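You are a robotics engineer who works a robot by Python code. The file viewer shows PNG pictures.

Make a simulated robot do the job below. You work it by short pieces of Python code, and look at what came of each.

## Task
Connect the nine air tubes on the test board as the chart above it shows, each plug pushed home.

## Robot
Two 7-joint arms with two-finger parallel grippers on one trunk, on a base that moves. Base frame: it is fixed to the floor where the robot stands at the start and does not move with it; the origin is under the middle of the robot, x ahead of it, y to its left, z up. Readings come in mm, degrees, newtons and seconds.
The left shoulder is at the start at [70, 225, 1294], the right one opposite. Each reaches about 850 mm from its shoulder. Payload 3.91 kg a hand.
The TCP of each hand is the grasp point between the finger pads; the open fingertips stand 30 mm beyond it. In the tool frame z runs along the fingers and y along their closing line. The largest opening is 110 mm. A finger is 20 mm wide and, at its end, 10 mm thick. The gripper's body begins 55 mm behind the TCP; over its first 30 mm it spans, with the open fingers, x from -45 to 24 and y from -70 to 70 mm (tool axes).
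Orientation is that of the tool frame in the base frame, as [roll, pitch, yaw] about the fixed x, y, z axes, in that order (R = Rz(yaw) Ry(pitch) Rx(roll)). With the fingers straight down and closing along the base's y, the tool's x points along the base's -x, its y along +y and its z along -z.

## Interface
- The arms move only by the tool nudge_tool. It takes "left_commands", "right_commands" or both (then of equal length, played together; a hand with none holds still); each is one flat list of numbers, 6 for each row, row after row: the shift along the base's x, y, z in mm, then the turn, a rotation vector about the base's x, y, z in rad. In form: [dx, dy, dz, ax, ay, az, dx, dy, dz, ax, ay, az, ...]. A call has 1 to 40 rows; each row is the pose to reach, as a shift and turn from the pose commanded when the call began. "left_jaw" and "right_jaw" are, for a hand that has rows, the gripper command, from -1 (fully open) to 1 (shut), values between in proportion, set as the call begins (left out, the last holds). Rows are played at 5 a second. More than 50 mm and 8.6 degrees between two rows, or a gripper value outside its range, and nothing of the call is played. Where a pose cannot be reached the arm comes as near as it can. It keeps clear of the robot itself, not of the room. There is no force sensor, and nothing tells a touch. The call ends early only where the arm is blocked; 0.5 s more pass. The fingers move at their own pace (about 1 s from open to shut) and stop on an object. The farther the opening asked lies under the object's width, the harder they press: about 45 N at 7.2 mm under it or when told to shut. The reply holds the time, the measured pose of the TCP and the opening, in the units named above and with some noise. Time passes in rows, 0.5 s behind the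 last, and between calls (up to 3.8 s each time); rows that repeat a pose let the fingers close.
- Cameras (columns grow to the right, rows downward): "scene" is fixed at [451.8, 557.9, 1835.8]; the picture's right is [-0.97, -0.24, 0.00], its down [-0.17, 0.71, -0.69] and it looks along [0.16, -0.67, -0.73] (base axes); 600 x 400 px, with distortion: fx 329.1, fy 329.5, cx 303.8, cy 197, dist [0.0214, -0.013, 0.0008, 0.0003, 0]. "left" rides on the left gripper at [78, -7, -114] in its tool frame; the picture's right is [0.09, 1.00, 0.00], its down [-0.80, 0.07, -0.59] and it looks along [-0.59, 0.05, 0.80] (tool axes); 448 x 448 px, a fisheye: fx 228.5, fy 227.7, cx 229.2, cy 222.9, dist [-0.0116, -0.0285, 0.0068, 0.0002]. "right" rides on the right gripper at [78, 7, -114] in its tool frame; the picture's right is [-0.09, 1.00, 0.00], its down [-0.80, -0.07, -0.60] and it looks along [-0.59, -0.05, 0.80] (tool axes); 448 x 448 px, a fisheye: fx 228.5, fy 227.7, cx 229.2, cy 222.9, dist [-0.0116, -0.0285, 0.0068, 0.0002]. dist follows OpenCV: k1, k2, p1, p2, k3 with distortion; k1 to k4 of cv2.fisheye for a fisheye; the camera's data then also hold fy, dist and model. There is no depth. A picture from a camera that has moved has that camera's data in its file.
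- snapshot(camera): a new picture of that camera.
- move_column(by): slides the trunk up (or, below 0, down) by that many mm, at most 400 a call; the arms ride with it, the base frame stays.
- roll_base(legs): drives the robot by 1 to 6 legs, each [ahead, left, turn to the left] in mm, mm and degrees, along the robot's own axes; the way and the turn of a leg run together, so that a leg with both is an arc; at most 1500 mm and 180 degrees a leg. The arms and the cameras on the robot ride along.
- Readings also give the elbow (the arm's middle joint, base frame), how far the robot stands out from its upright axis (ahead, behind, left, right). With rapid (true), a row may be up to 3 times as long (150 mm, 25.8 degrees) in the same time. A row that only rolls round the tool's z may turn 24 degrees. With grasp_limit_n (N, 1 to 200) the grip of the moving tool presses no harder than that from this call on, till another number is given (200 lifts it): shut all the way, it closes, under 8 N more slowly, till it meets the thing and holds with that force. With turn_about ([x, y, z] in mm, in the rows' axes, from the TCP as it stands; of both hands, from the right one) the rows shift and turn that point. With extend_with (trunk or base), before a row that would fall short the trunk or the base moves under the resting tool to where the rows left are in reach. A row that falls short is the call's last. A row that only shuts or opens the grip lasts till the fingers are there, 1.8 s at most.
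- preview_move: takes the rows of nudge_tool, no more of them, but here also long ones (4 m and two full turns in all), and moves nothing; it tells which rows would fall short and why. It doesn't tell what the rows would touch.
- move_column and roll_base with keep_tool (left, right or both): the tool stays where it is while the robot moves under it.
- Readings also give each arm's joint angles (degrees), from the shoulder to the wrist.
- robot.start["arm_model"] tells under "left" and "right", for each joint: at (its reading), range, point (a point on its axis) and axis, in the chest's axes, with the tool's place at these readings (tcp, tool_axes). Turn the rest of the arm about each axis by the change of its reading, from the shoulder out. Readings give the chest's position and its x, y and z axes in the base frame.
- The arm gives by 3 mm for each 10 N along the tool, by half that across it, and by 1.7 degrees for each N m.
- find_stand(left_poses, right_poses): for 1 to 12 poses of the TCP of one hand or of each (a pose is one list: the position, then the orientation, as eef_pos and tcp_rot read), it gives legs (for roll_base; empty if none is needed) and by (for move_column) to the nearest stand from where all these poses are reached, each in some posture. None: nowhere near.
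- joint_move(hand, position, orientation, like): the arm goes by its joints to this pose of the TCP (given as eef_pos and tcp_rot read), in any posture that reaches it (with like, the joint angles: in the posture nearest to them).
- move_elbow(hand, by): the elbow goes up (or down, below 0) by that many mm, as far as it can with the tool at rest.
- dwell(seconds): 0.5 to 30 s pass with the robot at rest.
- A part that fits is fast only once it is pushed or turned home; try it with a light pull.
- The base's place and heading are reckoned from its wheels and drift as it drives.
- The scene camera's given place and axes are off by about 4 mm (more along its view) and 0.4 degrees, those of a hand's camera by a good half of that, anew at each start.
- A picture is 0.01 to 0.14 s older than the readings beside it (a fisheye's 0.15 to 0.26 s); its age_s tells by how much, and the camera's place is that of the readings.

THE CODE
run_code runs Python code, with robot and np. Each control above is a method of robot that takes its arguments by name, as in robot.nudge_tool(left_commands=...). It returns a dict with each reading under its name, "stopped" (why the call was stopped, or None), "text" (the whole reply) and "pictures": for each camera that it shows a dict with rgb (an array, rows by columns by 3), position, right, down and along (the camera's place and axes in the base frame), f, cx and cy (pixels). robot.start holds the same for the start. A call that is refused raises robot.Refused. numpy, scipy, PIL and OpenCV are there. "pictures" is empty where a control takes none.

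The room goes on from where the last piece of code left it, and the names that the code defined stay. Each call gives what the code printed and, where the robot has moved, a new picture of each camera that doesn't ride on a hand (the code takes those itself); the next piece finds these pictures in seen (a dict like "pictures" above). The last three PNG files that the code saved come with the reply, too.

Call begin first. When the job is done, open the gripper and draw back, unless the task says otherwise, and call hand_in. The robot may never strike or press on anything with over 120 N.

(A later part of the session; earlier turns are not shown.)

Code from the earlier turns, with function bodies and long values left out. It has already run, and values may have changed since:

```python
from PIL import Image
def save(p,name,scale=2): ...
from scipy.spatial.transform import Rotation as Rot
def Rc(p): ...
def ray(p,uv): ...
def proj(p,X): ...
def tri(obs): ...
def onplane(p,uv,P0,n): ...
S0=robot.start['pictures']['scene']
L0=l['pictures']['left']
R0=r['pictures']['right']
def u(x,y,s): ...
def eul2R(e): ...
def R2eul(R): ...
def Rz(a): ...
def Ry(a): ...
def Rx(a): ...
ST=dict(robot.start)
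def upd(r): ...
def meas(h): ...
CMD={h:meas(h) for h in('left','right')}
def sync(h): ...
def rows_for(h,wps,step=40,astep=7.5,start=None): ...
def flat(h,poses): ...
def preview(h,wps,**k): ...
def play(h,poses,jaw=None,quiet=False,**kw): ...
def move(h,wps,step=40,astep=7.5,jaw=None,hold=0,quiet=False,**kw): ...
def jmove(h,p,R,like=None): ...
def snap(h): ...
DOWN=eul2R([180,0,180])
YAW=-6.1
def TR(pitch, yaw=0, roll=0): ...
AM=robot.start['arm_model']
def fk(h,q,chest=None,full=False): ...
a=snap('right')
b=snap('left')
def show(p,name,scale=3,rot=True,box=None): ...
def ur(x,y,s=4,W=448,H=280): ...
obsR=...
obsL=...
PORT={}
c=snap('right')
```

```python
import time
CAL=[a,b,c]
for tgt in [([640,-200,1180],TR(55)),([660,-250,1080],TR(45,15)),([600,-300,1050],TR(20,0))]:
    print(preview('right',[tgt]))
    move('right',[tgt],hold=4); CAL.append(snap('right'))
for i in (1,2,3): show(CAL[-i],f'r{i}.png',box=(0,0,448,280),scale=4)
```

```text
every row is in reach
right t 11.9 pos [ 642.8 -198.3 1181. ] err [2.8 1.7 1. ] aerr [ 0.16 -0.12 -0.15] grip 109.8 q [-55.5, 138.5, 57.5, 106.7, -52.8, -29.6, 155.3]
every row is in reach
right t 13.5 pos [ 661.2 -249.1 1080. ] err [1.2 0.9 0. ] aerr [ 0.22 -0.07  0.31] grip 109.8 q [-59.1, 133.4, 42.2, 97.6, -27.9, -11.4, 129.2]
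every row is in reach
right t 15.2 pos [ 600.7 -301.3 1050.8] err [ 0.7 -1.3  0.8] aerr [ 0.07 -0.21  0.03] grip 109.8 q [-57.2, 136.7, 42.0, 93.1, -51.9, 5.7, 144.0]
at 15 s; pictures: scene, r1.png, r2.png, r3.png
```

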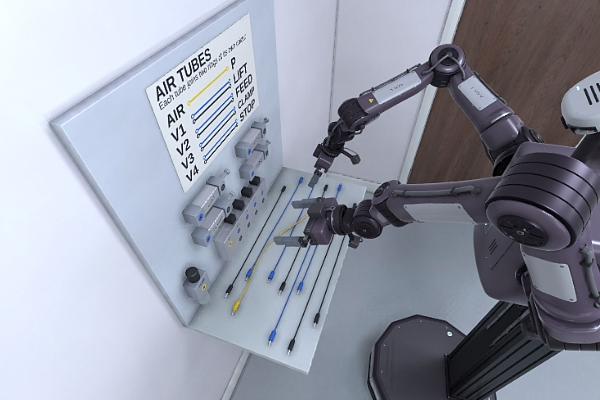

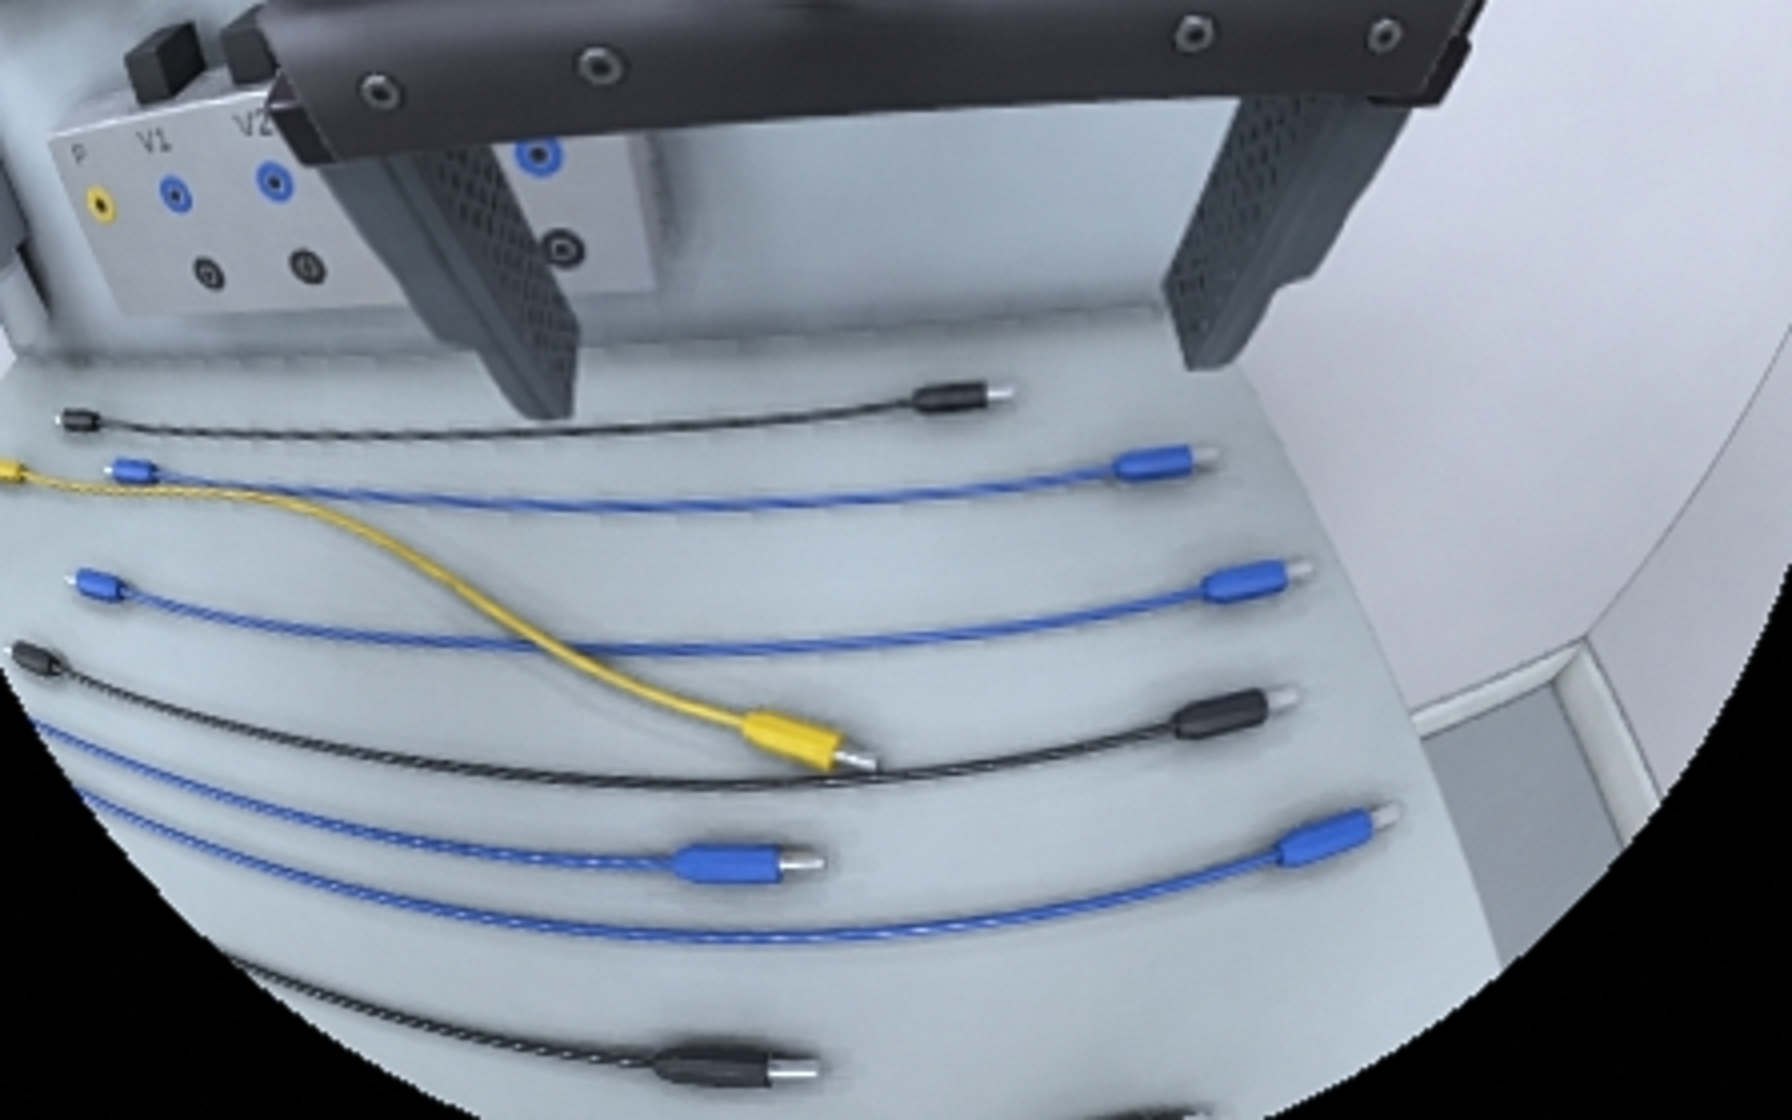

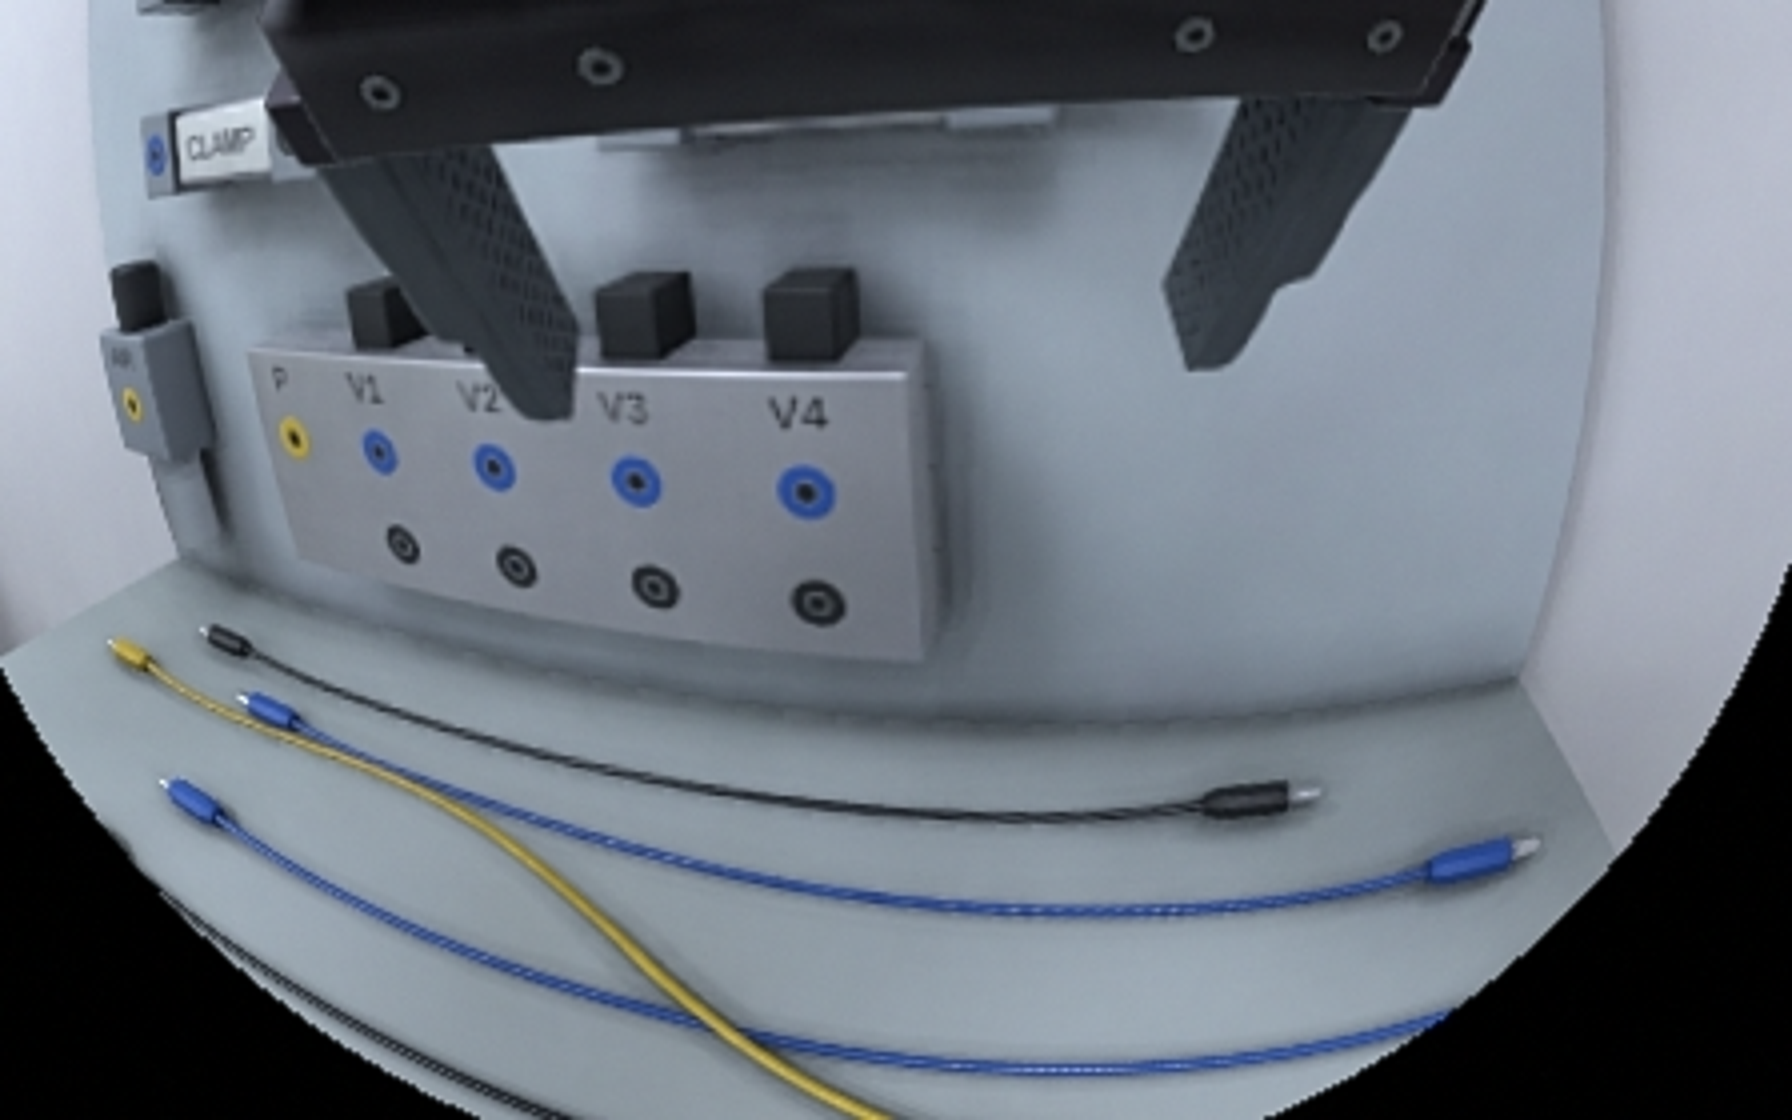

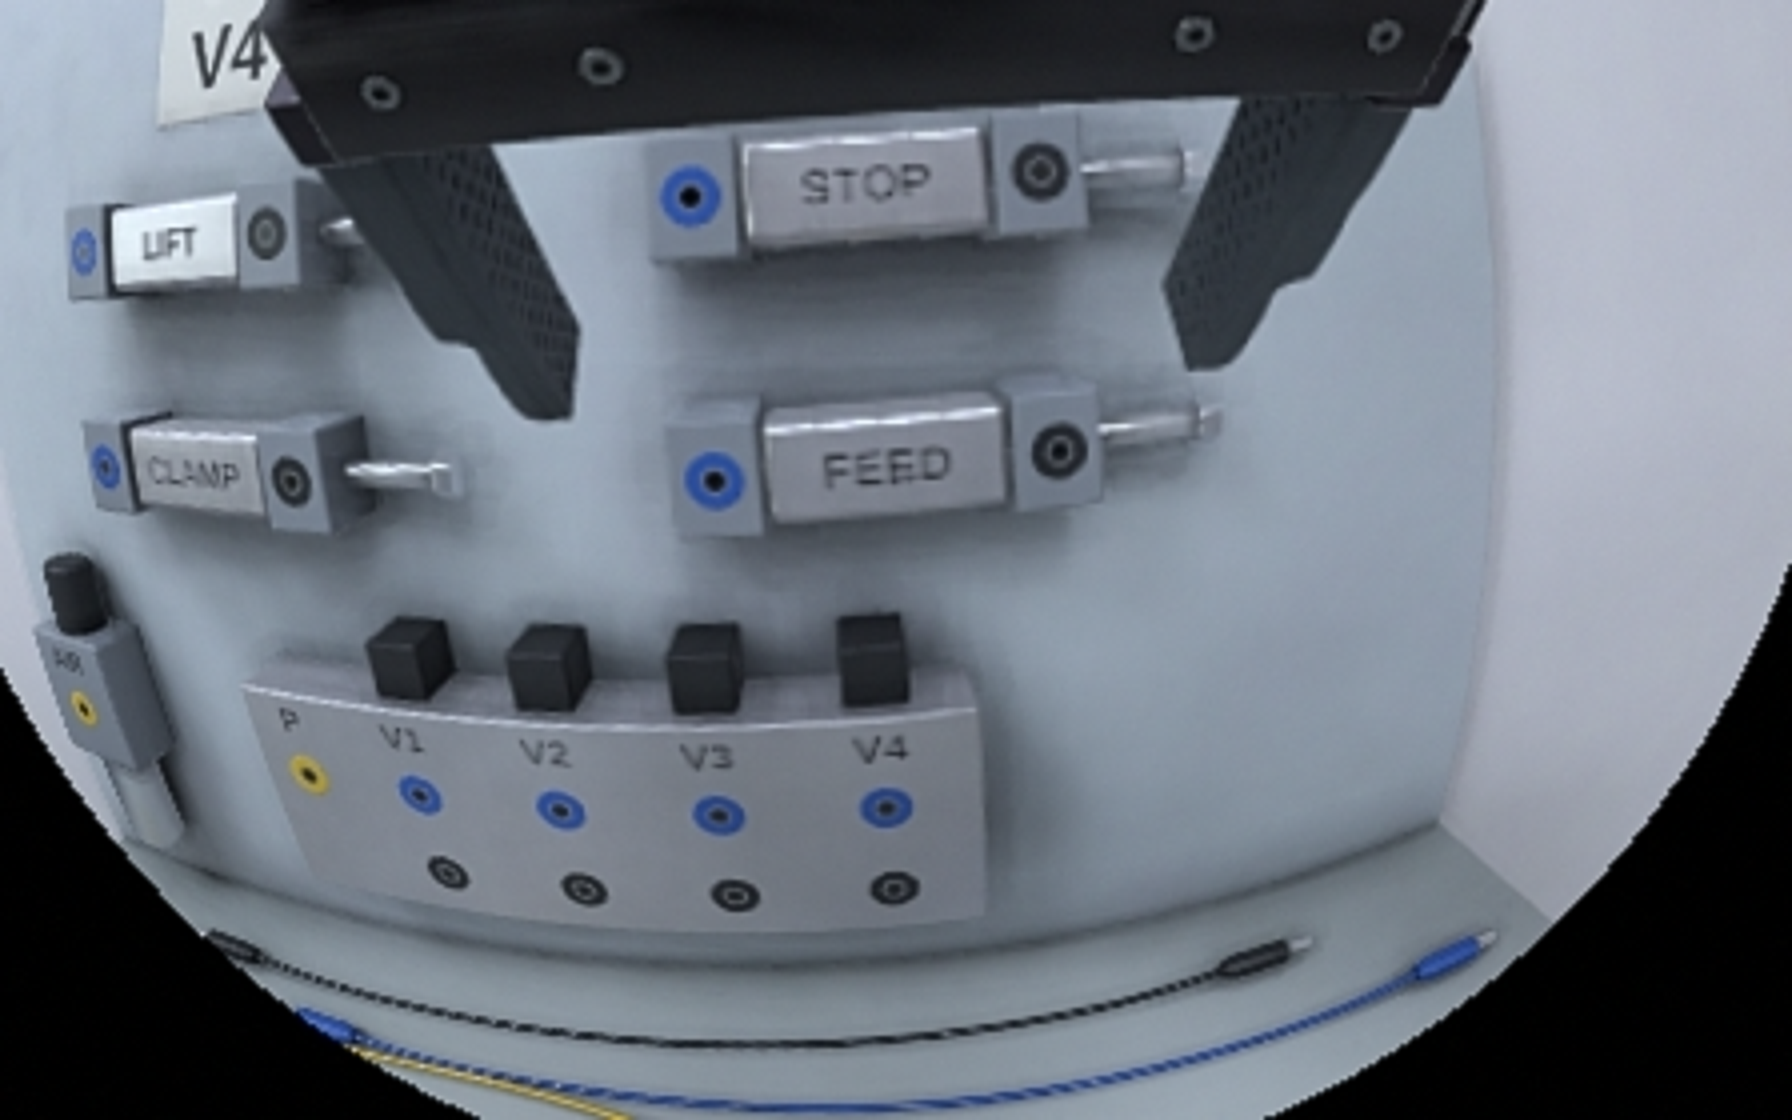

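```python
from scipy.ndimage import map_coordinates, gaussian_filter
from scipy.optimize import minimize
YAW=-7.0
def bax():
    B=Rz(YAW); return B[:,0],B[:,1],B[:,2]
def sample(p,X,order=1):
    sh=X.shape[:-1]; uv=proj(p,X.reshape(-1,3)); im=p['rgb'].astype(float)
    return np.stack([map_coordinates(im[...,c],[uv[:,1],uv[:,0]],order=order,mode='nearest') for c in range(3)],-1).reshape(*sh,3)
def rect(p,C,ux,uy,hw,hh=None,res=0.25,order=3):
    hh=hh or hw
    xs=np.arange(-hw,hw+1e-6,res); ys=np.arange(-hh,hh+1e-6,res)
    X=np.array(C)+xs[None,:,None]*np.array(ux)+ys[:,None,None]*np.array(uy)
    return np.clip(sample(p,X,order),0,255)
def ringfit(p,C,search=7,rr=np.arange(7,13.1,0.5),mask=None):
    n,l_,z=bax(); th=np.radians(np.arange(0,360,7.5))
    if mask is not None: th=th[mask(np.degrees(th))]
    base=rr[:,None,None]*(np.cos(th)[None,:,None]*l_+np.sin(th)[None,:,None]*z)
    def cost(d):
        s=sample(p,C+d[0]*l_+d[1]*z+base)
        m=s.mean(1,keepdims=True)
        return np.abs(s-m).mean()/ (np.abs(m-m.mean(0)).mean()+1e-3)
    g=np.arange(-search,search+.1,1.5)
    best=min(((cost((x,y)),x,y) for x in g for y in g))
    o=minimize(cost,best[1:],method='Nelder-Mead',options=dict(xatol=.02,fatol=1e-4,initial_simplex=np.array(best[1:])+np.array([[0,0],[.7,0],[0,.7]])))
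    X=C+o.x[0]*l_+o.x[1]*z
    return proj(p,X),o.fun,X
def montage(ims,name,cols=6):
    h=max(i.shape[0] for i in ims); w=max(i.shape[1] for i in ims); rows=(len(ims)+cols-1)//cols
    M=np.zeros((rows*(h+2),cols*(w+2),3),np.uint8)
    for k,i in enumerate(ims): M[(k//cols)*(h+2):(k//cols)*(h+2)+i.shape[0],(k%cols)*(w+2):(k%cols)*(w+2)+i.shape[1]]=i
    Image.fromarray(M).save(name)
def detect(p,names=None,thr=0.3,search=7):
    o={}
    for k in names or PORT:
        uv=proj(p,PORT[k])
        if not(15<uv[0]<433 and 15<uv[1]<250) or np.hypot(*(uv-[224,224]))>235: continue
        d=PORT[k]-p['position']; 
        if d@bax()[0]/np.linalg.norm(d)<0.55: continue
        q,f,X=ringfit(p,PORT[k],search)
        if f<thr: o[k]=(q,f,X)
    return o
ims=[]
for p in CAL:
    p['det']=detect(p); print(p['id'],{k:(round(v[1],2)) for k,v in p['det'].items()})
n_,l_,z_=bax()
for p in CAL[3:5]:
    for k,v in p['det'].items(): ims.append(rect(p,v[2],-l_,-z_,18,res=.2))
montage(ims,'m.png',8)
```

```text
0 {'LIFTb': np.float64(0.26), 'LIFTk': np.float64(0.11), 'CLAMPb': np.float64(0.25), 'CLAMPk': np.float64(0.1), 'STOPb': np.float64(0.18), 'STOPk': np.float64(0.11), 'FEEDb': np.float64(0.18), 'FEEDk': np.float64(0.08), 'V1b': np.float64(0.15), 'V2b': np.float64(0.14), 'V3b': np.float64(0.17), 'V4b': np.float64(0.17), 'V1k': np.float64(0.13), 'V2k': np.float64(0.12), 'V3k': np.float64(0.12), 'V4k': np.float64(0.12)}
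1 {'LIFTb': np.float64(0.19), 'LIFTk': np.float64(0.08), 'CLAMPb': np.float64(0.16), 'CLAMPk': np.float64(0.08), 'STOPb': np.float64(0.2), 'STOPk': np.float64(0.12), 'FEEDb': np.float64(0.17), 'FEEDk': np.float64(0.12), 'AIR': np.float64(0.21), 'P': np.float64(0.23), 'V1b': np.float64(0.12), 'V2b': np.float64(0.12), 'V3b': np.float64(0.16), 'V4b': np.float64(0.19), 'V1k': np.float64(0.1), 'V2k': np.float64(0.11), 'V3k': np.float64(0.14), 'V4k': np.float64(0.15)}
2 {'LIFTk': np.float64(0.1), 'STOPb': np.float64(0.13), 'STOPk': np.float64(0.07)}
3 {'LIFTb': np.float64(0.29), 'LIFTk': np.float64(0.09), 'CLAMPb': np.float64(0.27), 'CLAMPk': np.float64(0.09), 'STOPb': np.float64(0.16), 'STOPk': np.float64(0.07), 'FEEDb': np.float64(0.12), 'FEEDk': np.float64(0.09), 'V1b': np.float64(0.15), 'V2b': np.float64(0.14), 'V3b': np.float64(0.15), 'V4b': np.float64(0.12), 'V1k': np.float64(0.12), 'V2k': np.float64(0.11), 'V3k': np.float64(0.09), 'V4k': np.float64(0.09)}
4 {'V1b': np.float64(0.17), 'V2b': np.float64(0.13), 'V3b': np.float64(0.17), 'V4b': np.float64(0.18), 'V1k': np.float64(0.15), 'V2k': np.float64(0.11), 'V3k': np.float64(0.11), 'V4k': np.float64(0.08)}
5 {'V1b': np.float64(0.19), 'V2b': np.float64(0.15), 'V1k': np.float64(0.13), 'V2k': np.float64(0.12)}
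at 15 s; pictures: m.png
```

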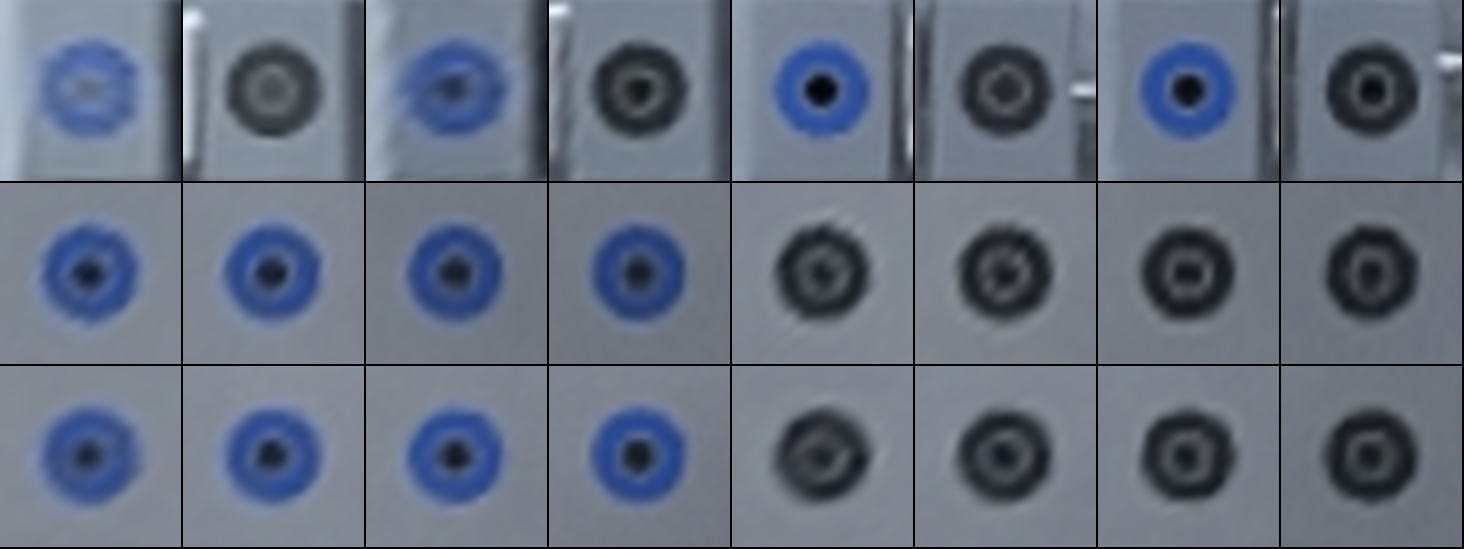

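```python
def mkfk(h):
    m=AM[h]; A=[np.array(a)/np.linalg.norm(a) for a in m['axis']]; P=[np.array(x) for x in m['point']]; at=np.array(m['at'])
    Ks=[np.array([[0,-a[2],a[1]],[a[2],0,-a[0]],[-a[1],a[0],0]]) for a in A]; K2=[k@k for k in Ks]; I=np.eye(3)
    tcp=np.array(m['tcp']); TA=np.array(m['tool_axes']).T
    def f(q):
        R=I; t=np.zeros(3); pts=np.zeros((7,3)); axs=np.zeros((7,3)); d=np.radians(q-at); s=np.sin(d); c=np.cos(d)
        for i in range(7):
            pts[i]=R@P[i]+t; axs[i]=R@A[i]
            Ri=I+s[i]*Ks[i]+(1-c[i])*K2[i]
            t=R@(P[i]-Ri@P[i])+t; R=R@Ri
        return R@tcp+t,R@TA,pts,axs
    return f
FK={h:mkfk(h) for h in AM}
LIM={h:np.array(AM[h]['range']) for h in AM}
def logR(R):
    v=np.array([R[2,1]-R[1,2],R[0,2]-R[2,0],R[1,0]-R[0,1]])/2; s=np.linalg.norm(v); a=np.arctan2(s,(np.trace(R)-1)/2)
    return v*a/s if s>1e-9 else v
def ik(h,p,R,q0,chest,it=80):
    cp,cR=chest; p=cR.T@(np.array(p)-cp); R=cR.T@R; q=np.array(q0,float); lo,hi=LIM[h].T
    for i in range(it):
        x,T,pts,axs=FK[h](q); e=np.r_[p-x,200*logR(R@T.T)]
        J=np.r_[np.cross(axs,x-pts).T,200*axs.T]
        g=(np.exp(-(q-lo)/12)-np.exp(-(hi-q)/12))*0.12
        w=np.ones(7)
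        for _ in range(3):
            Jw=J*w; Ji=Jw.T@np.linalg.inv(Jw@Jw.T+100*np.eye(6))
            dq=w*(Ji@e+((np.eye(7)-Ji@Jw)@(g*w))*(i<it-10))
            bad=((q<=lo+.01)&(dq<0))|((q>=hi-.01)&(dq>0))
            if not bad.any(): break
            w[bad]=0
        dq=np.degrees(dq); m=np.abs(dq).max()
        if m>12: dq*=12/m
        q=np.clip(q+dq,lo,hi)
    x,T,pts,axs=FK[h](q); err=np.linalg.norm(np.r_[p-x,200*logR(R@T.T)])
    return q,err,np.minimum(q-lo,hi-q).min(),cR@pts[3]+cp
for h in AM:
    x,T,pts,axs=FK[h](np.array(AM[h]['at'])); print(np.linalg.norm(pts[3]-pts[1]),np.linalg.norm(pts[5]-pts[3]),np.linalg.norm(x-pts[5]))
B=Rz(YAW)
for k in PORT: print(k,B.T@PORT[k],end='; ')
rng=np.random.default_rng(0)
def best_ik(h,p,R,chest,n=12):
    out=[]
    for i in range(n):
        q0=rng.uniform(*LIM[h].T)
        q,e,m,el=ik(h,p,R,q0,chest,60)
        if e<1: out.append((m,q,el))
    out.sort(key=lambda t:-t[0]); return out
chest=(B@np.array([130,0,1294.]),B)
print()
for h,yaw,pb in [('right',0,[775,-66,970]),('right',90,[620,200,880]),('right',-90,[620,-250,880]),('left',0,[775,54,970]),('left',-90,[620,-250,880]),('left',90,[620,200,880])]:
    o=best_ik(h,B@np.array(pb),TR(30,yaw),chest,16); print(h,yaw)
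    seen_=[]
    for m,q,el in o:
        if all(np.abs(q-s).max()>25 for s in seen_): seen_.append(q); print('   ',round(m),q.round(),(B.T@el).round())
```

```text
300.6907048779526 328.0098931434843 190.0010526286631
300.69509473884006 305.1456209746422 190.00171051861614
LIFTb [ 803.89  202.51 1205.9 ]; LIFTk [ 802.84   91.35 1205.77]; CLAMPb [ 803.99  202.57 1115.37]; CLAMPk [ 804.07   91.82 1115.66]; STOPb [ 803.45  -68.43 1205.51]; STOPk [ 802.7  -177.83 1205.3 ]; FEEDb [ 803.56  -68.66 1115.49]; FEEDk [ 803.81 -178.54 1115.92]; AIR [803.95 279.35 983.98]; P [804.01 122.02 984.57]; V1b [804.33  66.6  984.69]; V2b [803.9    6.42 985.08]; V3b [804.05 -53.9  985.47]; V4b [ 804.14 -113.77  986.  ]; V1k [803.86  66.43 942.77]; V2k [803.93   6.34 943.73]; V3k [803.53 -53.7  943.86]; V4k [ 803.41 -113.63  944.32]; 
right 0
    13 [ 30. -10. -23.  76.  42. -77. -17.] [ 361. -166. 1049.]
right 90
    15 [  73.   -8. -104.   53.  -45.    7.   62.] [ 477. -162. 1205.]
    14 [ 59.  -9. -74.  47. -59. -14.  38.] [ 451. -160. 1147.]
    5 [ 38. -18. -30.  47. -59. -54.   3.] [ 384. -125. 1082.]
right -90
    9 [  92.   16. -133.   79.  -75.   -3. -116.] [ 490. -292. 1294.]
    6 [  18.   21.  -31.   90.   -1. -109.  114.] [ 301. -323. 1030.]
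    5 [  24.   26.  -46.   88.   32. -110.   92.] [ 323. -342. 1048.]
    5 [  16.   14.  -18.   88.  -35. -110.  137.] [ 298. -290. 1019.]
left 0
    30 [ 42.   7. -32.  73. -51. -74.  80.] [ 411.  253. 1085.]
    25 [ 33.   2. -27.  78. -17. -80.  44.] [ 377.  226. 1053.]
    24 [ 84.  16. -98.  70. -60. -26. 139.] [ 488.  291. 1260.]
    18 [ 66.  17. -68.  68. -66. -46. 121.] [ 468.  294. 1183.]
    17 [ 30.  -6. -27.  77.  28. -79.  -0.] [ 363.  185. 1047.]
left -90
    2 [  74.  -21. -110.   37.  -42.   15.   66.] [ 456.   99. 1211.]
    1 [ 64. -22. -82.  29. -55.  -5.  40.] [ 441.   94. 1178.]
    0 [ 55. -23. -56.  27. -56. -27.  20.] [ 426.   94. 1151.]
left 90
    8 [  92.    7. -134.   76.  -76.    2. -111.] [ 497.  248. 1293.]
    4 [  23.   19.  -42.   87.   10. -111.  112.] [ 324.  309. 1035.]
    2 [  19.   11.  -25.   86.  -30. -113.  138.] [ 311.  273. 1020.]
at 15 s; pictures: none, as the robot has not moved
```

```python
from PIL import ImageDraw
def ortho(p,z=857,x0=430,x1=860,y0=-450,y1=390,res=0.5,grid=True):
    B=Rz(YAW); xs=np.arange(x1,x0,-res); ys=np.arange(y1,y0,-res)
    X=np.stack(np.broadcast_arrays(xs[:,None],ys[None,:],np.array(float(z))),-1)@B.T
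    im=Image.fromarray(np.clip(sample(p,X,3),0,255).astype(np.uint8))
    if grid:
        d=ImageDraw.Draw(im)
        for x in range(int(np.ceil(x0/50))*50,int(x1),50):
            d.text((2,(x1-x)/res-5),str(x),fill=(255,0,0))
            for y in range(int(np.ceil(y0/50))*50,int(y1),50):
                u_,v_=(y1-y)/res,(x1-x)/res; d.line([u_-3,v_,u_+3,v_],fill=(255,0,0)); d.line([u_,v_-3,u_,v_+3],fill=(255,0,0))
        for y in range(int(np.ceil(y0/50))*50,int(y1),50): d.text(((y1-y)/res-8,2),str(y),fill=(255,0,0))
    return im
ortho(S0).save('o1.png'); ortho(CAL[5]).save('o2.png')
def track(h,poses,q0,chest):
    q=q0; ms=[]; 
    for p,R in poses:
        q,e,m,el=ik(h,p,R,q,chest,25); ms.append(m if e<1 else -e)
    return min(ms),q
def interp(p0,R0,p1,R1,n):
    rv=Rot.from_matrix(R1@R0.T).as_rotvec()
    return [(p0+(p1-p0)*i/n,Rot.from_rotvec(rv*i/n).as_matrix()@R0) for i in range(n+1)]
t0=time.time()
for cx in (100,180):
  for cz in (1200,1300,1400):
    chest=(B@np.array([cx,0,cz*1.]),B); line=f'{cx} {cz}: '
    for nm,h,yaw,pb,pt in [('A','right',90,[740,200,880],[775,66,970]),('A2','right',90,[490,250,880],[775,6,970]),('B','left',-90,[600,-300,880],[775,-54,970]),('C','right',-90,[600,-300,880],[775,-68,1230]),('C2','right',-130,[520,-250,880],[775,-68,1140]),('D','left',90,[740,200,880],[775,66,970]),('D2','left',90,[490,200,880],[775,-54,970]),('D3','left',130,[520,200,880],[775,200,1230])]:
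        o=best_ik(h,B@np.array(pb),TR(30,yaw),chest,6); bm=-99
        for m,q,el in o[:3]:
            bm=max(bm,track(h,interp(B@np.array(pb),TR(30,yaw),B@np.array(pt),TR(30,0),8),q,chest)[0])
        line+=f'{nm} {bm:.0f}  '
    print(line)
print(time.time()-t0)
```

```text
100 1200: A -99  A2 15  B -99  C -59  C2 -99  D 8  D2 -22  D3 -99  
100 1300: A -99  A2 13  B -99  C 6  C2 -45  D 24  D2 0  D3 -99  
100 1400: A -99  A2 -99  B -99  C 18  C2 6  D -99  D2 12  D3 4  
180 1200: A 8  A2 12  B 2  C -99  C2 -20  D -99  D2 1  D3 -99  
180 1300: A -99  A2 13  B -99  C -5  C2 -15  D 10  D2 -99  D3 -74  
180 1400: A -99  A2 15  B -99  C -15  C2 -18  D 27  D2 13  D3 0  
9.787558555603027
at 15 s; pictures: o1.png, o2.png
```

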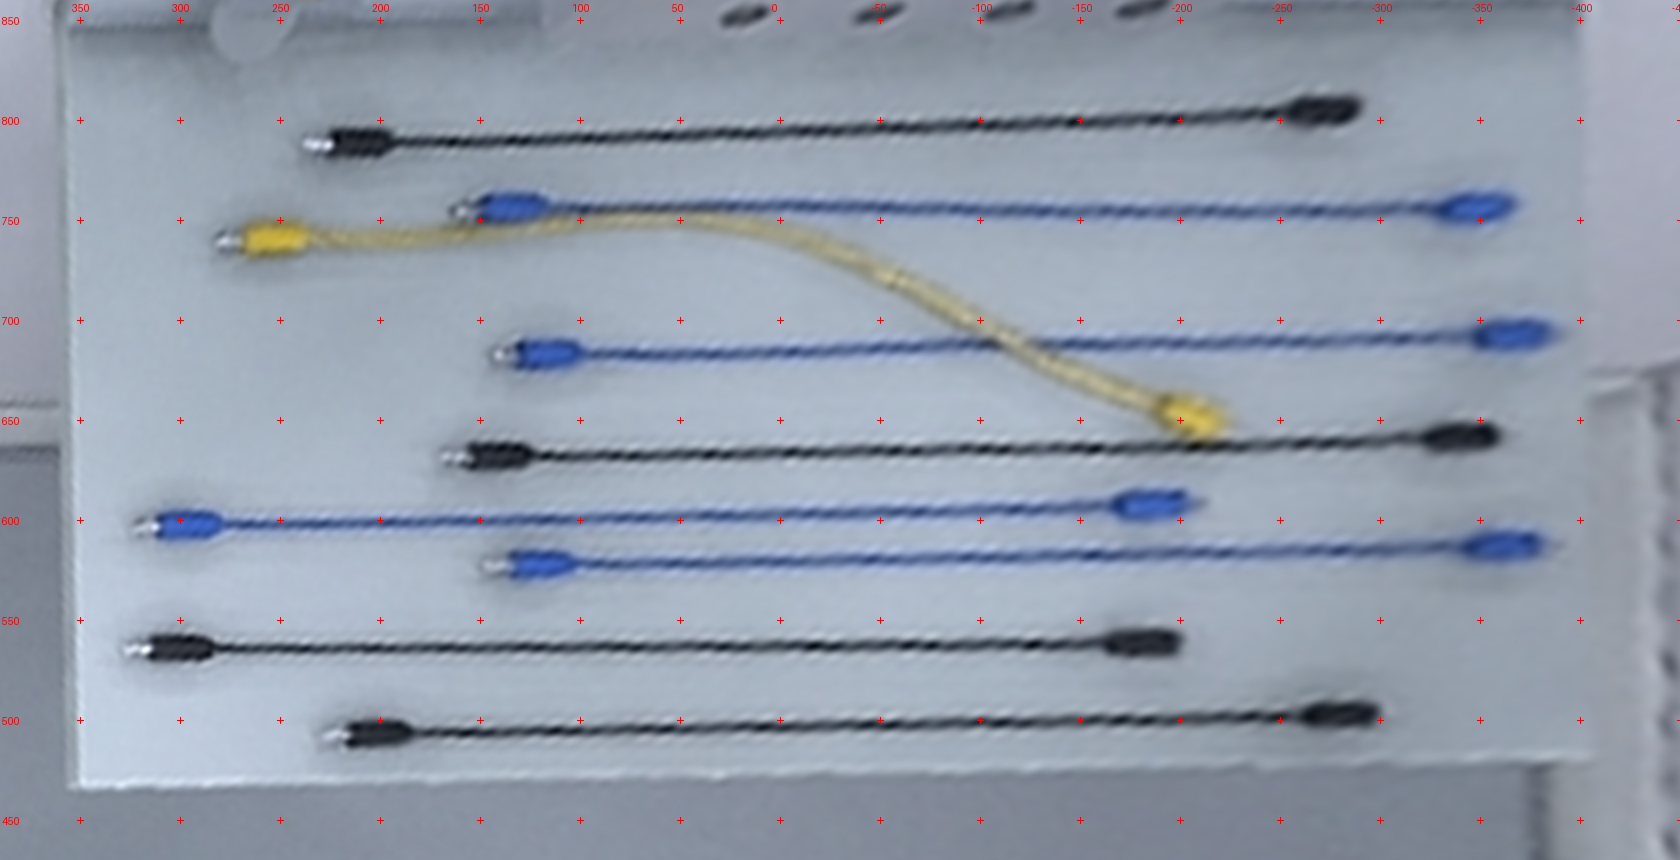

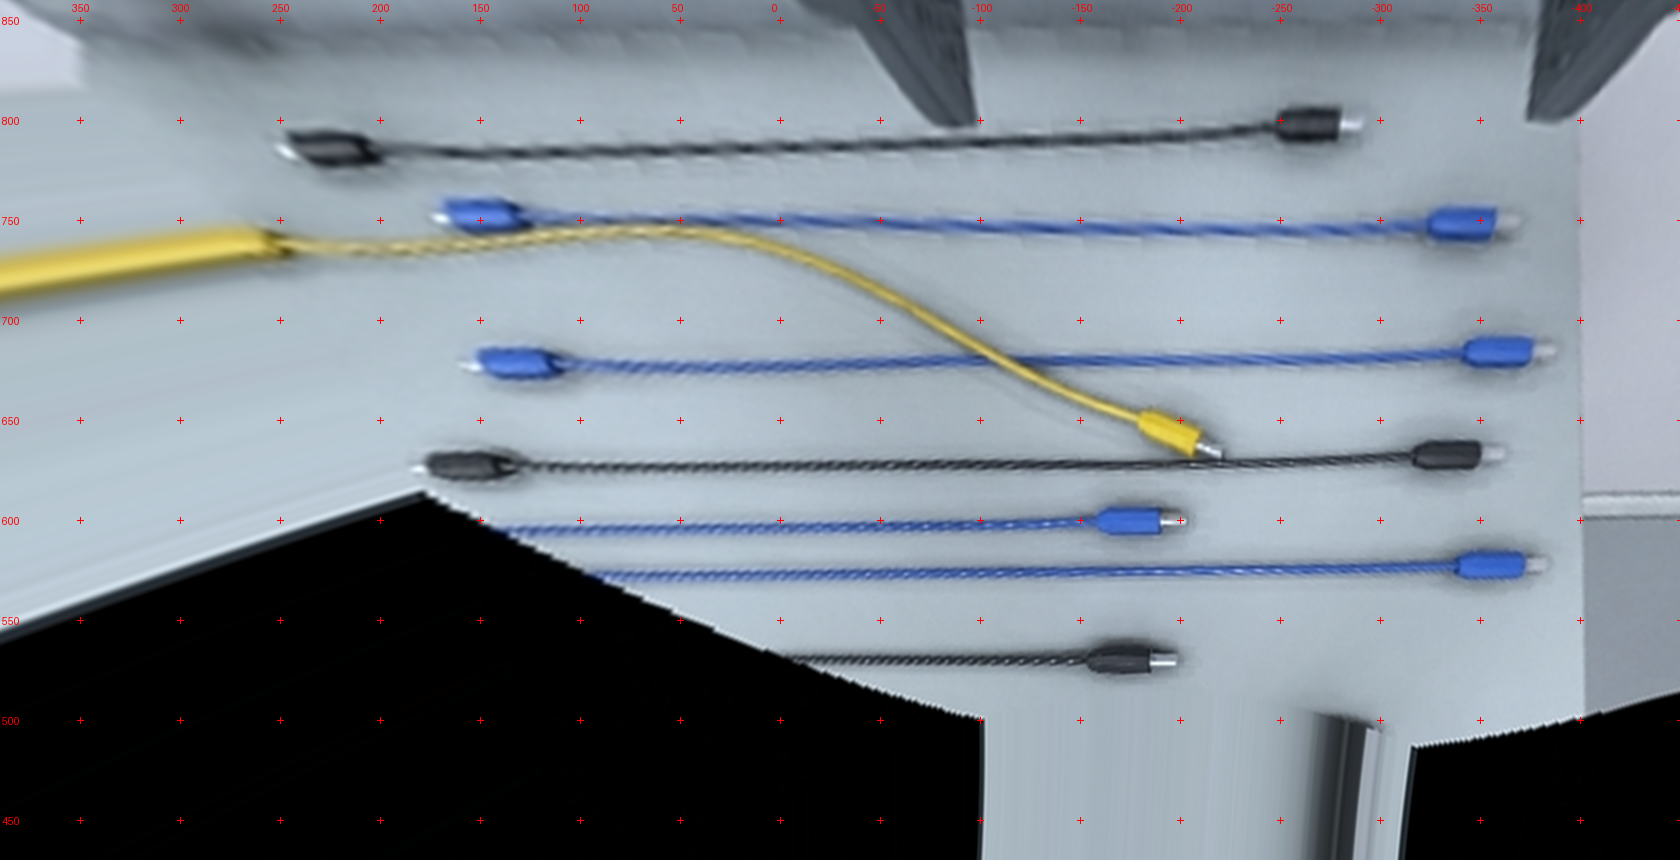

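```python
SEEDS=[np.array(s,float) for s in [[40,10,-30,75,-40,-70,70],[80,20,-90,75,-55,-30,130],[30,20,-30,85,0,-100,100],[60,30,-60,85,-50,-70,-100],[30,5,-25,75,25,-80,0],[90,20,-120,80,-70,0,-110],[70,10,-90,60,-50,0,50],[30,20,-30,85,0,-100,-100]]]
def margin(h,pb,R,chest):
    best=(-99,None,None)
    for s in SEEDS:
        q,e,m,el=ik(h,B@np.array(pb,float),R,s,chest,40)
        if e<1 and m>best[0]: best=(m,q,el)
    return best
t0=time.time()
tests=[('left',90,[700,200,880]),('left',90,[500,280,880]),('left',90,[580,100,880]),('left',45,[620,100,1000]),('left',0,[775,-114,970]),('left',0,[775,279,1010]),('left',0,[775,202,1230]),
 ('right',-90,[748,-330,880]),('right',-90,[500,-160,880]),('right',-90,[580,-340,880]),('right',-130,[520,-300,880]),('right',0,[775,-178,1230]),('right',0,[775,91,1140]),('right',0,[775,-114,970])]
for cx in (80,140,200):
  for cz in (1300,1370,1440):
    chest=(B@np.array([cx,-20,cz*1.]),B)
    print(cx,cz,[int(margin(h,pb,TR(30,y),chest)[0]) for h,y,pb in tests])
print(time.time()-t0)
```

```text
80 1300 [22, 8, 5, 13, 5, 35, 10, 22, 8, 11, 7, 10, 2, 30]
80 1370 [23, 17, 13, 16, -99, 40, 16, -99, 8, 23, 10, 16, 4, 36]
80 1440 [-99, 27, 23, 27, -99, 46, 25, -99, 21, 33, 19, 23, 3, 30]
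140 1300 [11, 7, 7, 13, 14, 27, 11, 24, 9, 9, 9, 12, 5, 31]
140 1370 [24, 17, 9, 13, 13, 37, 12, 33, 8, 19, 11, 12, 9, 37]
140 1440 [28, 26, 22, 21, 7, 47, 17, -99, 16, 30, 14, 17, 11, 42]
200 1300 [8, 8, 9, 14, 17, 26, 11, 14, 10, 9, 9, 12, 8, 31]
200 1370 [16, 18, 7, 12, 20, 37, 11, 27, 8, 18, 12, 12, 10, 41]
200 1440 [28, 27, 16, 18, 18, 48, 14, 36, 15, 28, 15, 13, 13, 44]
10.646693229675293
at 15 s; pictures: none, as the robot has not moved
```

```python
def chest_now(): return (np.array(ST['chest position']),np.array(ST['chest axes']).T)
r=upd(robot.move_column(by=135)); print(r['text'])
sync('left'); sync('right')
for h,p in [('left',[470,250,1200]),('right',[470,-270,1200])]:
    m,q,el=margin(h,B.T@np.array(p,float),Ry(-35)@DOWN,chest_now()); print(h,m,q,el)
    jmove(h,p,Ry(-35)@DOWN,like=q)
```

```text
t: 17.4
left_eef_pos: [592.2, 60.4, 1335.7]
left_tcp_rot: [-179.9, 65.1, 174.1]
left_grip_width: 110.0
left_joint angles: [149.8, 3.4, -146.3, 118.0, -32.4, -29.4, -171.7]
left_elbow: [235.2, 230.7, 1681.4]
right_eef_pos: [599.8, -300.8, 1184.8]
right_tcp_rot: [179.9, 20.2, 173.9]
right_grip_width: 109.8
right_joint angles: [-56.9, 137.0, 41.4, 93.2, -51.4, 5.9, 144.3]
right_elbow: [270.9, -419.4, 1541.9]
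trunk travel left (down, up): [-924.0, 16.0]
robot x, y, heading: [0.3, 0.4, -0.1]
stands out: [629.0, 265.0, 302.0, 503.0]
chest position: [5.9, -1.4, 1430.0]
chest axes: [[1.0, 0.0, -0.0046], [0.0, 1.0, 0.0012], [0.0046, -0.0012, 1.0]]
left 13.08300223793782 [ 88.84  72.57 -89.54 130.92 -69.32 -29.95 142.73] [ 181.59  504.76 1428.04]
left jmove None [ 470.4  250.3 1200.1] [0.4 0.3 0.1] [ 0.08 -0.2  -0.24] [86.8, 72.9, -87.2, 131.6, -69.9, -30.4, 142.5]
right 13.661514067431881 [ 72.57  76.57 -72.31 130.34 -69.75 -29.75 136.45] [ 158.81 -511.24 1410.24]
Traceback (most recent call last):
  File "code13", line 7, in <module>
    jmove(h,p,Ry(-35)@DOWN,like=q)
    ~~~~~^^^^^^^^^^^^^^^^^^^^^^^^^
  File "code3", line 51, in jmove
    r=upd(robot.joint_move(**a)); CMD[h]=(np.array(p,float),R)
          ~~~~~~~~~~~~~~~~^^^^^
Refused: it found no way there; nothing moved
at 25 s; pictures: scene
```

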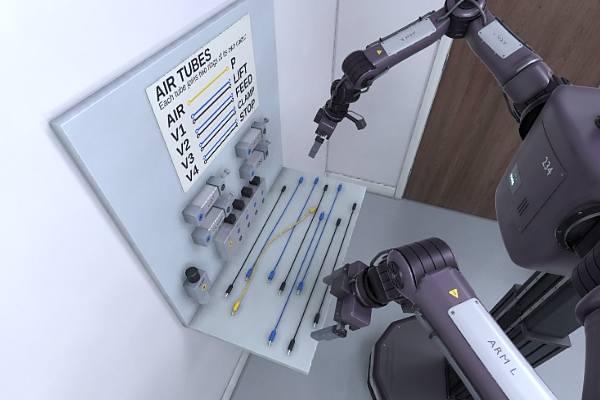

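```python
def fkq(h,q):
    cp,cR=chest_now(); x,T,pts,axs=FK[h](np.array(q,float)); return cR@x+cp,cR@T,cR@pts[3]+cp
q0=np.array(ST['right_joint angles']); 
qa=np.array([-35,95,35,115,-65,-25,140.]); qb=np.array([72.57,76.57,-72.31,130.34,-69.75,-29.75,136.45])
for s in np.linspace(0,1,5): print(fkq('right',q0+(qa-q0)*s)[0],fkq('right',q0+(qa-q0)*s)[2])
for s in np.linspace(0,1,5): print(fkq('right',qa+(qb-qa)*s)[0],fkq('right',qa+(qb-qa)*s)[2])
```

```text
[ 596.87 -298.31 1188.87] [ 272.29 -419.06 1542.57]
[ 577.89 -358.08 1207.01] [ 229.9  -457.53 1536.15]
[ 552.2  -402.59 1217.71] [ 186.25 -488.1  1518.46]
[ 524.64 -431.26 1222.02] [ 144.57 -509.73 1490.03]
[ 499.17 -444.65 1222.22] [ 107.85 -521.67 1452.25]
[ 499.17 -444.65 1222.22] [ 107.85 -521.67 1452.25]
[ 479.64 -430.82 1207.57] [  93.15 -523.8  1432.96]
[ 474.   -384.41 1194.17] [  99.93 -522.57 1410.1 ]
[ 474.08 -322.52 1192.15] [ 125.62 -518.13 1398.93]
[ 469.98 -269.98 1199.97] [ 158.81 -511.24 1410.24]
at 25 s; pictures: none, as the robot has not moved
```

```python
p,R,el=fkq('right',qa); jmove('right',p,R,like=qa)
jmove('right',[470,-270,1200],Ry(-35)@DOWN,like=qb)
r=upd(robot.roll_base(legs=[[0,0,-7],[180,-20,0]])); print(r['text'])
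sync('left'); sync('right')
a=snap('right'); b=snap('left')
show(a,'r.png',box=(0,0,448,280),scale=3); show(b,'l.png',box=(0,0,448,280),scale=3)
```

```text
right jmove None [ 499.2 -443.9 1221.6] [ 0.03  0.75 -0.62] [-0.13  0.16  0.31] [-31.9, 95.5, 32.2, 115.5, -65.4, -24.7, 140.5]
right jmove None [ 471.2 -268.9 1200.6] [1.2 1.1 0.6] [ 0.25  0.2  -0.23] [-34.3, 114.0, 31.9, 133.0, -54.0, -18.7, 146.9]
t: 33.8
left_eef_pos: [676.3, 148.8, 1199.3]
left_tcp_rot: [179.8, 35.0, 172.9]
left_grip_width: 110.0
left_joint angles: [99.3, 72.1, -95.5, 132.1, -71.7, -25.8, 145.9]
left_elbow: [415.7, 436.4, 1422.5]
right_eef_pos: [614.9, -365.8, 1199.6]
right_tcp_rot: [-179.7, 34.7, 173.1]
right_grip_width: 109.8
right_joint angles: [-34.5, 114.5, 31.9, 133.0, -54.1, -19.0, 147.1]
right_elbow: [277.7, -551.1, 1506.0]
trunk travel left (down, up): [-902.0, 38.0]
robot x, y, heading: [180.0, -38.5, -6.9]
stands out: [498.0, 265.0, 571.0, 572.0]
chest position: [184.9, -42.6, 1406.5]
chest axes: [[0.9929, -0.1192, -0.0046], [0.1192, 0.9929, 0.0001], [0.0046, -0.0006, 1.0]]
at 34 s; pictures: scene, r.png, l.png
```

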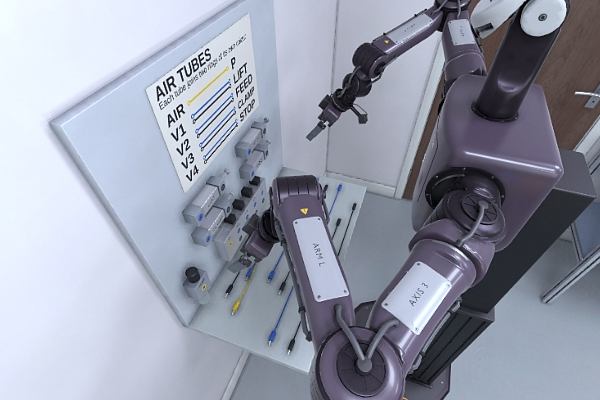

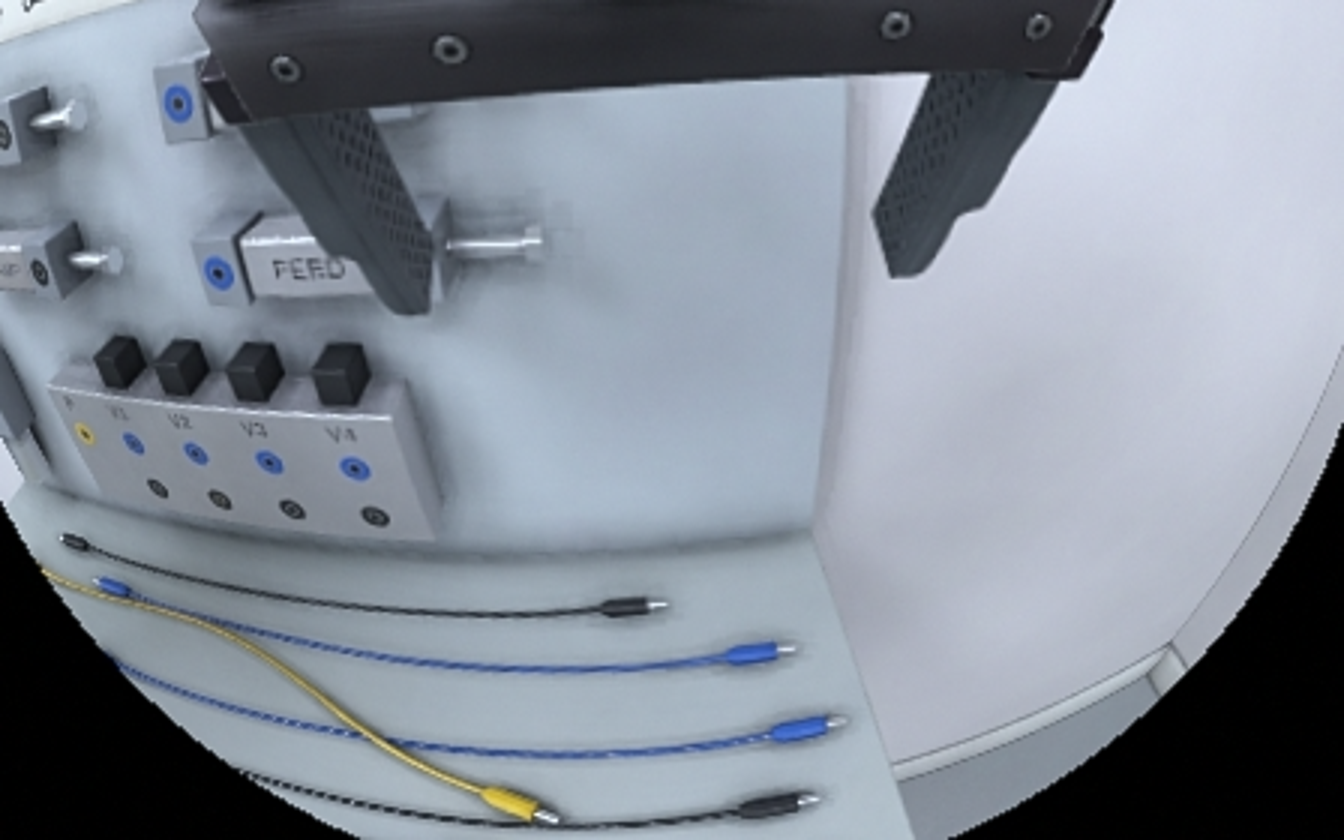

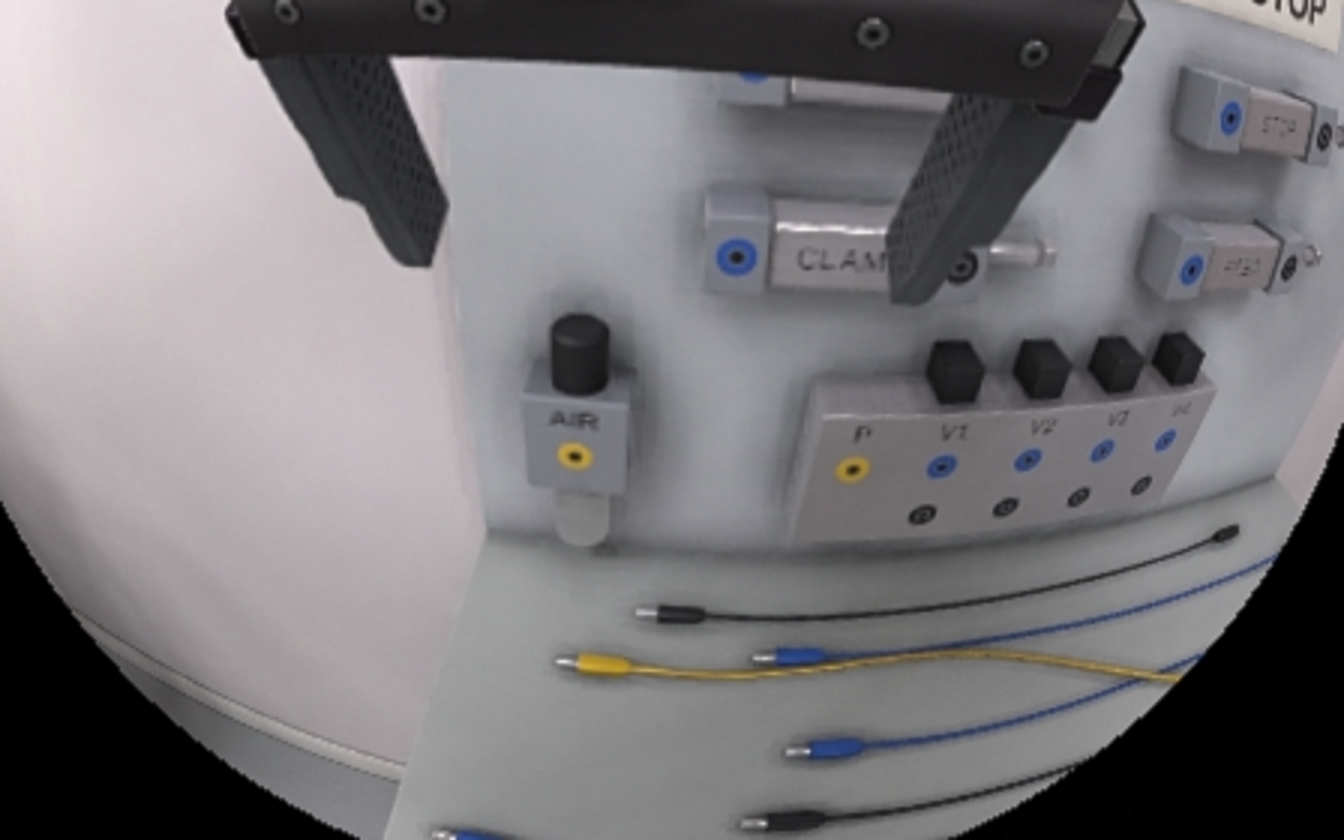

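```python
print('room corner',onplane(R0,u(175,337,2),[0,0,0],[0,0,1]),onplane(R0,u(150,205,2),[0,0,0],[0,0,1]))
print('left bench',onplane(L0,u(672,340,2),[0,0,0],[0,0,1]),onplane(L0,u(776,510,2),[0,0,900],[0,0,1]),onplane(L0,u(895,250,2),[0,0,900],[0,0,1]))
r=upd(robot.move_elbow(hand='right',by=-200)); print(r['text'])
```

```text
room corner [  736.52 -1361.65     0.  ] [  199.99 -1314.16     0.  ]
left bench [733.18 852.73   0.  ] [728.86 731.58 900.  ] [141.06 769.76 900.  ]
t: 35.2
left_eef_pos: [675.3, 150.4, 1199.5]
left_tcp_rot: [179.9, 35.1, 172.9]
left_grip_width: 110.0
left_joint angles: [99.7, 72.2, -95.3, 132.3, -72.1, -25.4, 146.1]
left_elbow: [414.0, 436.2, 1420.2]
right_eef_pos: [612.7, -366.0, 1198.5]
right_tcp_rot: [-179.7, 34.9, 173.1]
right_grip_width: 109.8
right_joint angles: [-64.2, 105.1, 67.1, 132.1, -67.1, -22.8, 143.2]
right_elbow: [273.9, -568.8, 1440.3]
right hand out of reach, approached as far as the arm can: row 1
trunk travel left (down, up): [-902.0, 38.0]
robot x, y, heading: [180.0, -38.4, -6.9]
stands out: [496.0, 265.0, 571.0, 581.0]
chest position: [183.2, -42.8, 1404.5]
chest axes: [[0.9929, -0.1193, -0.0034], [0.1193, 0.9929, 0.0002], [0.0034, -0.0006, 1.0]]
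at 35 s; pictures: scene
```

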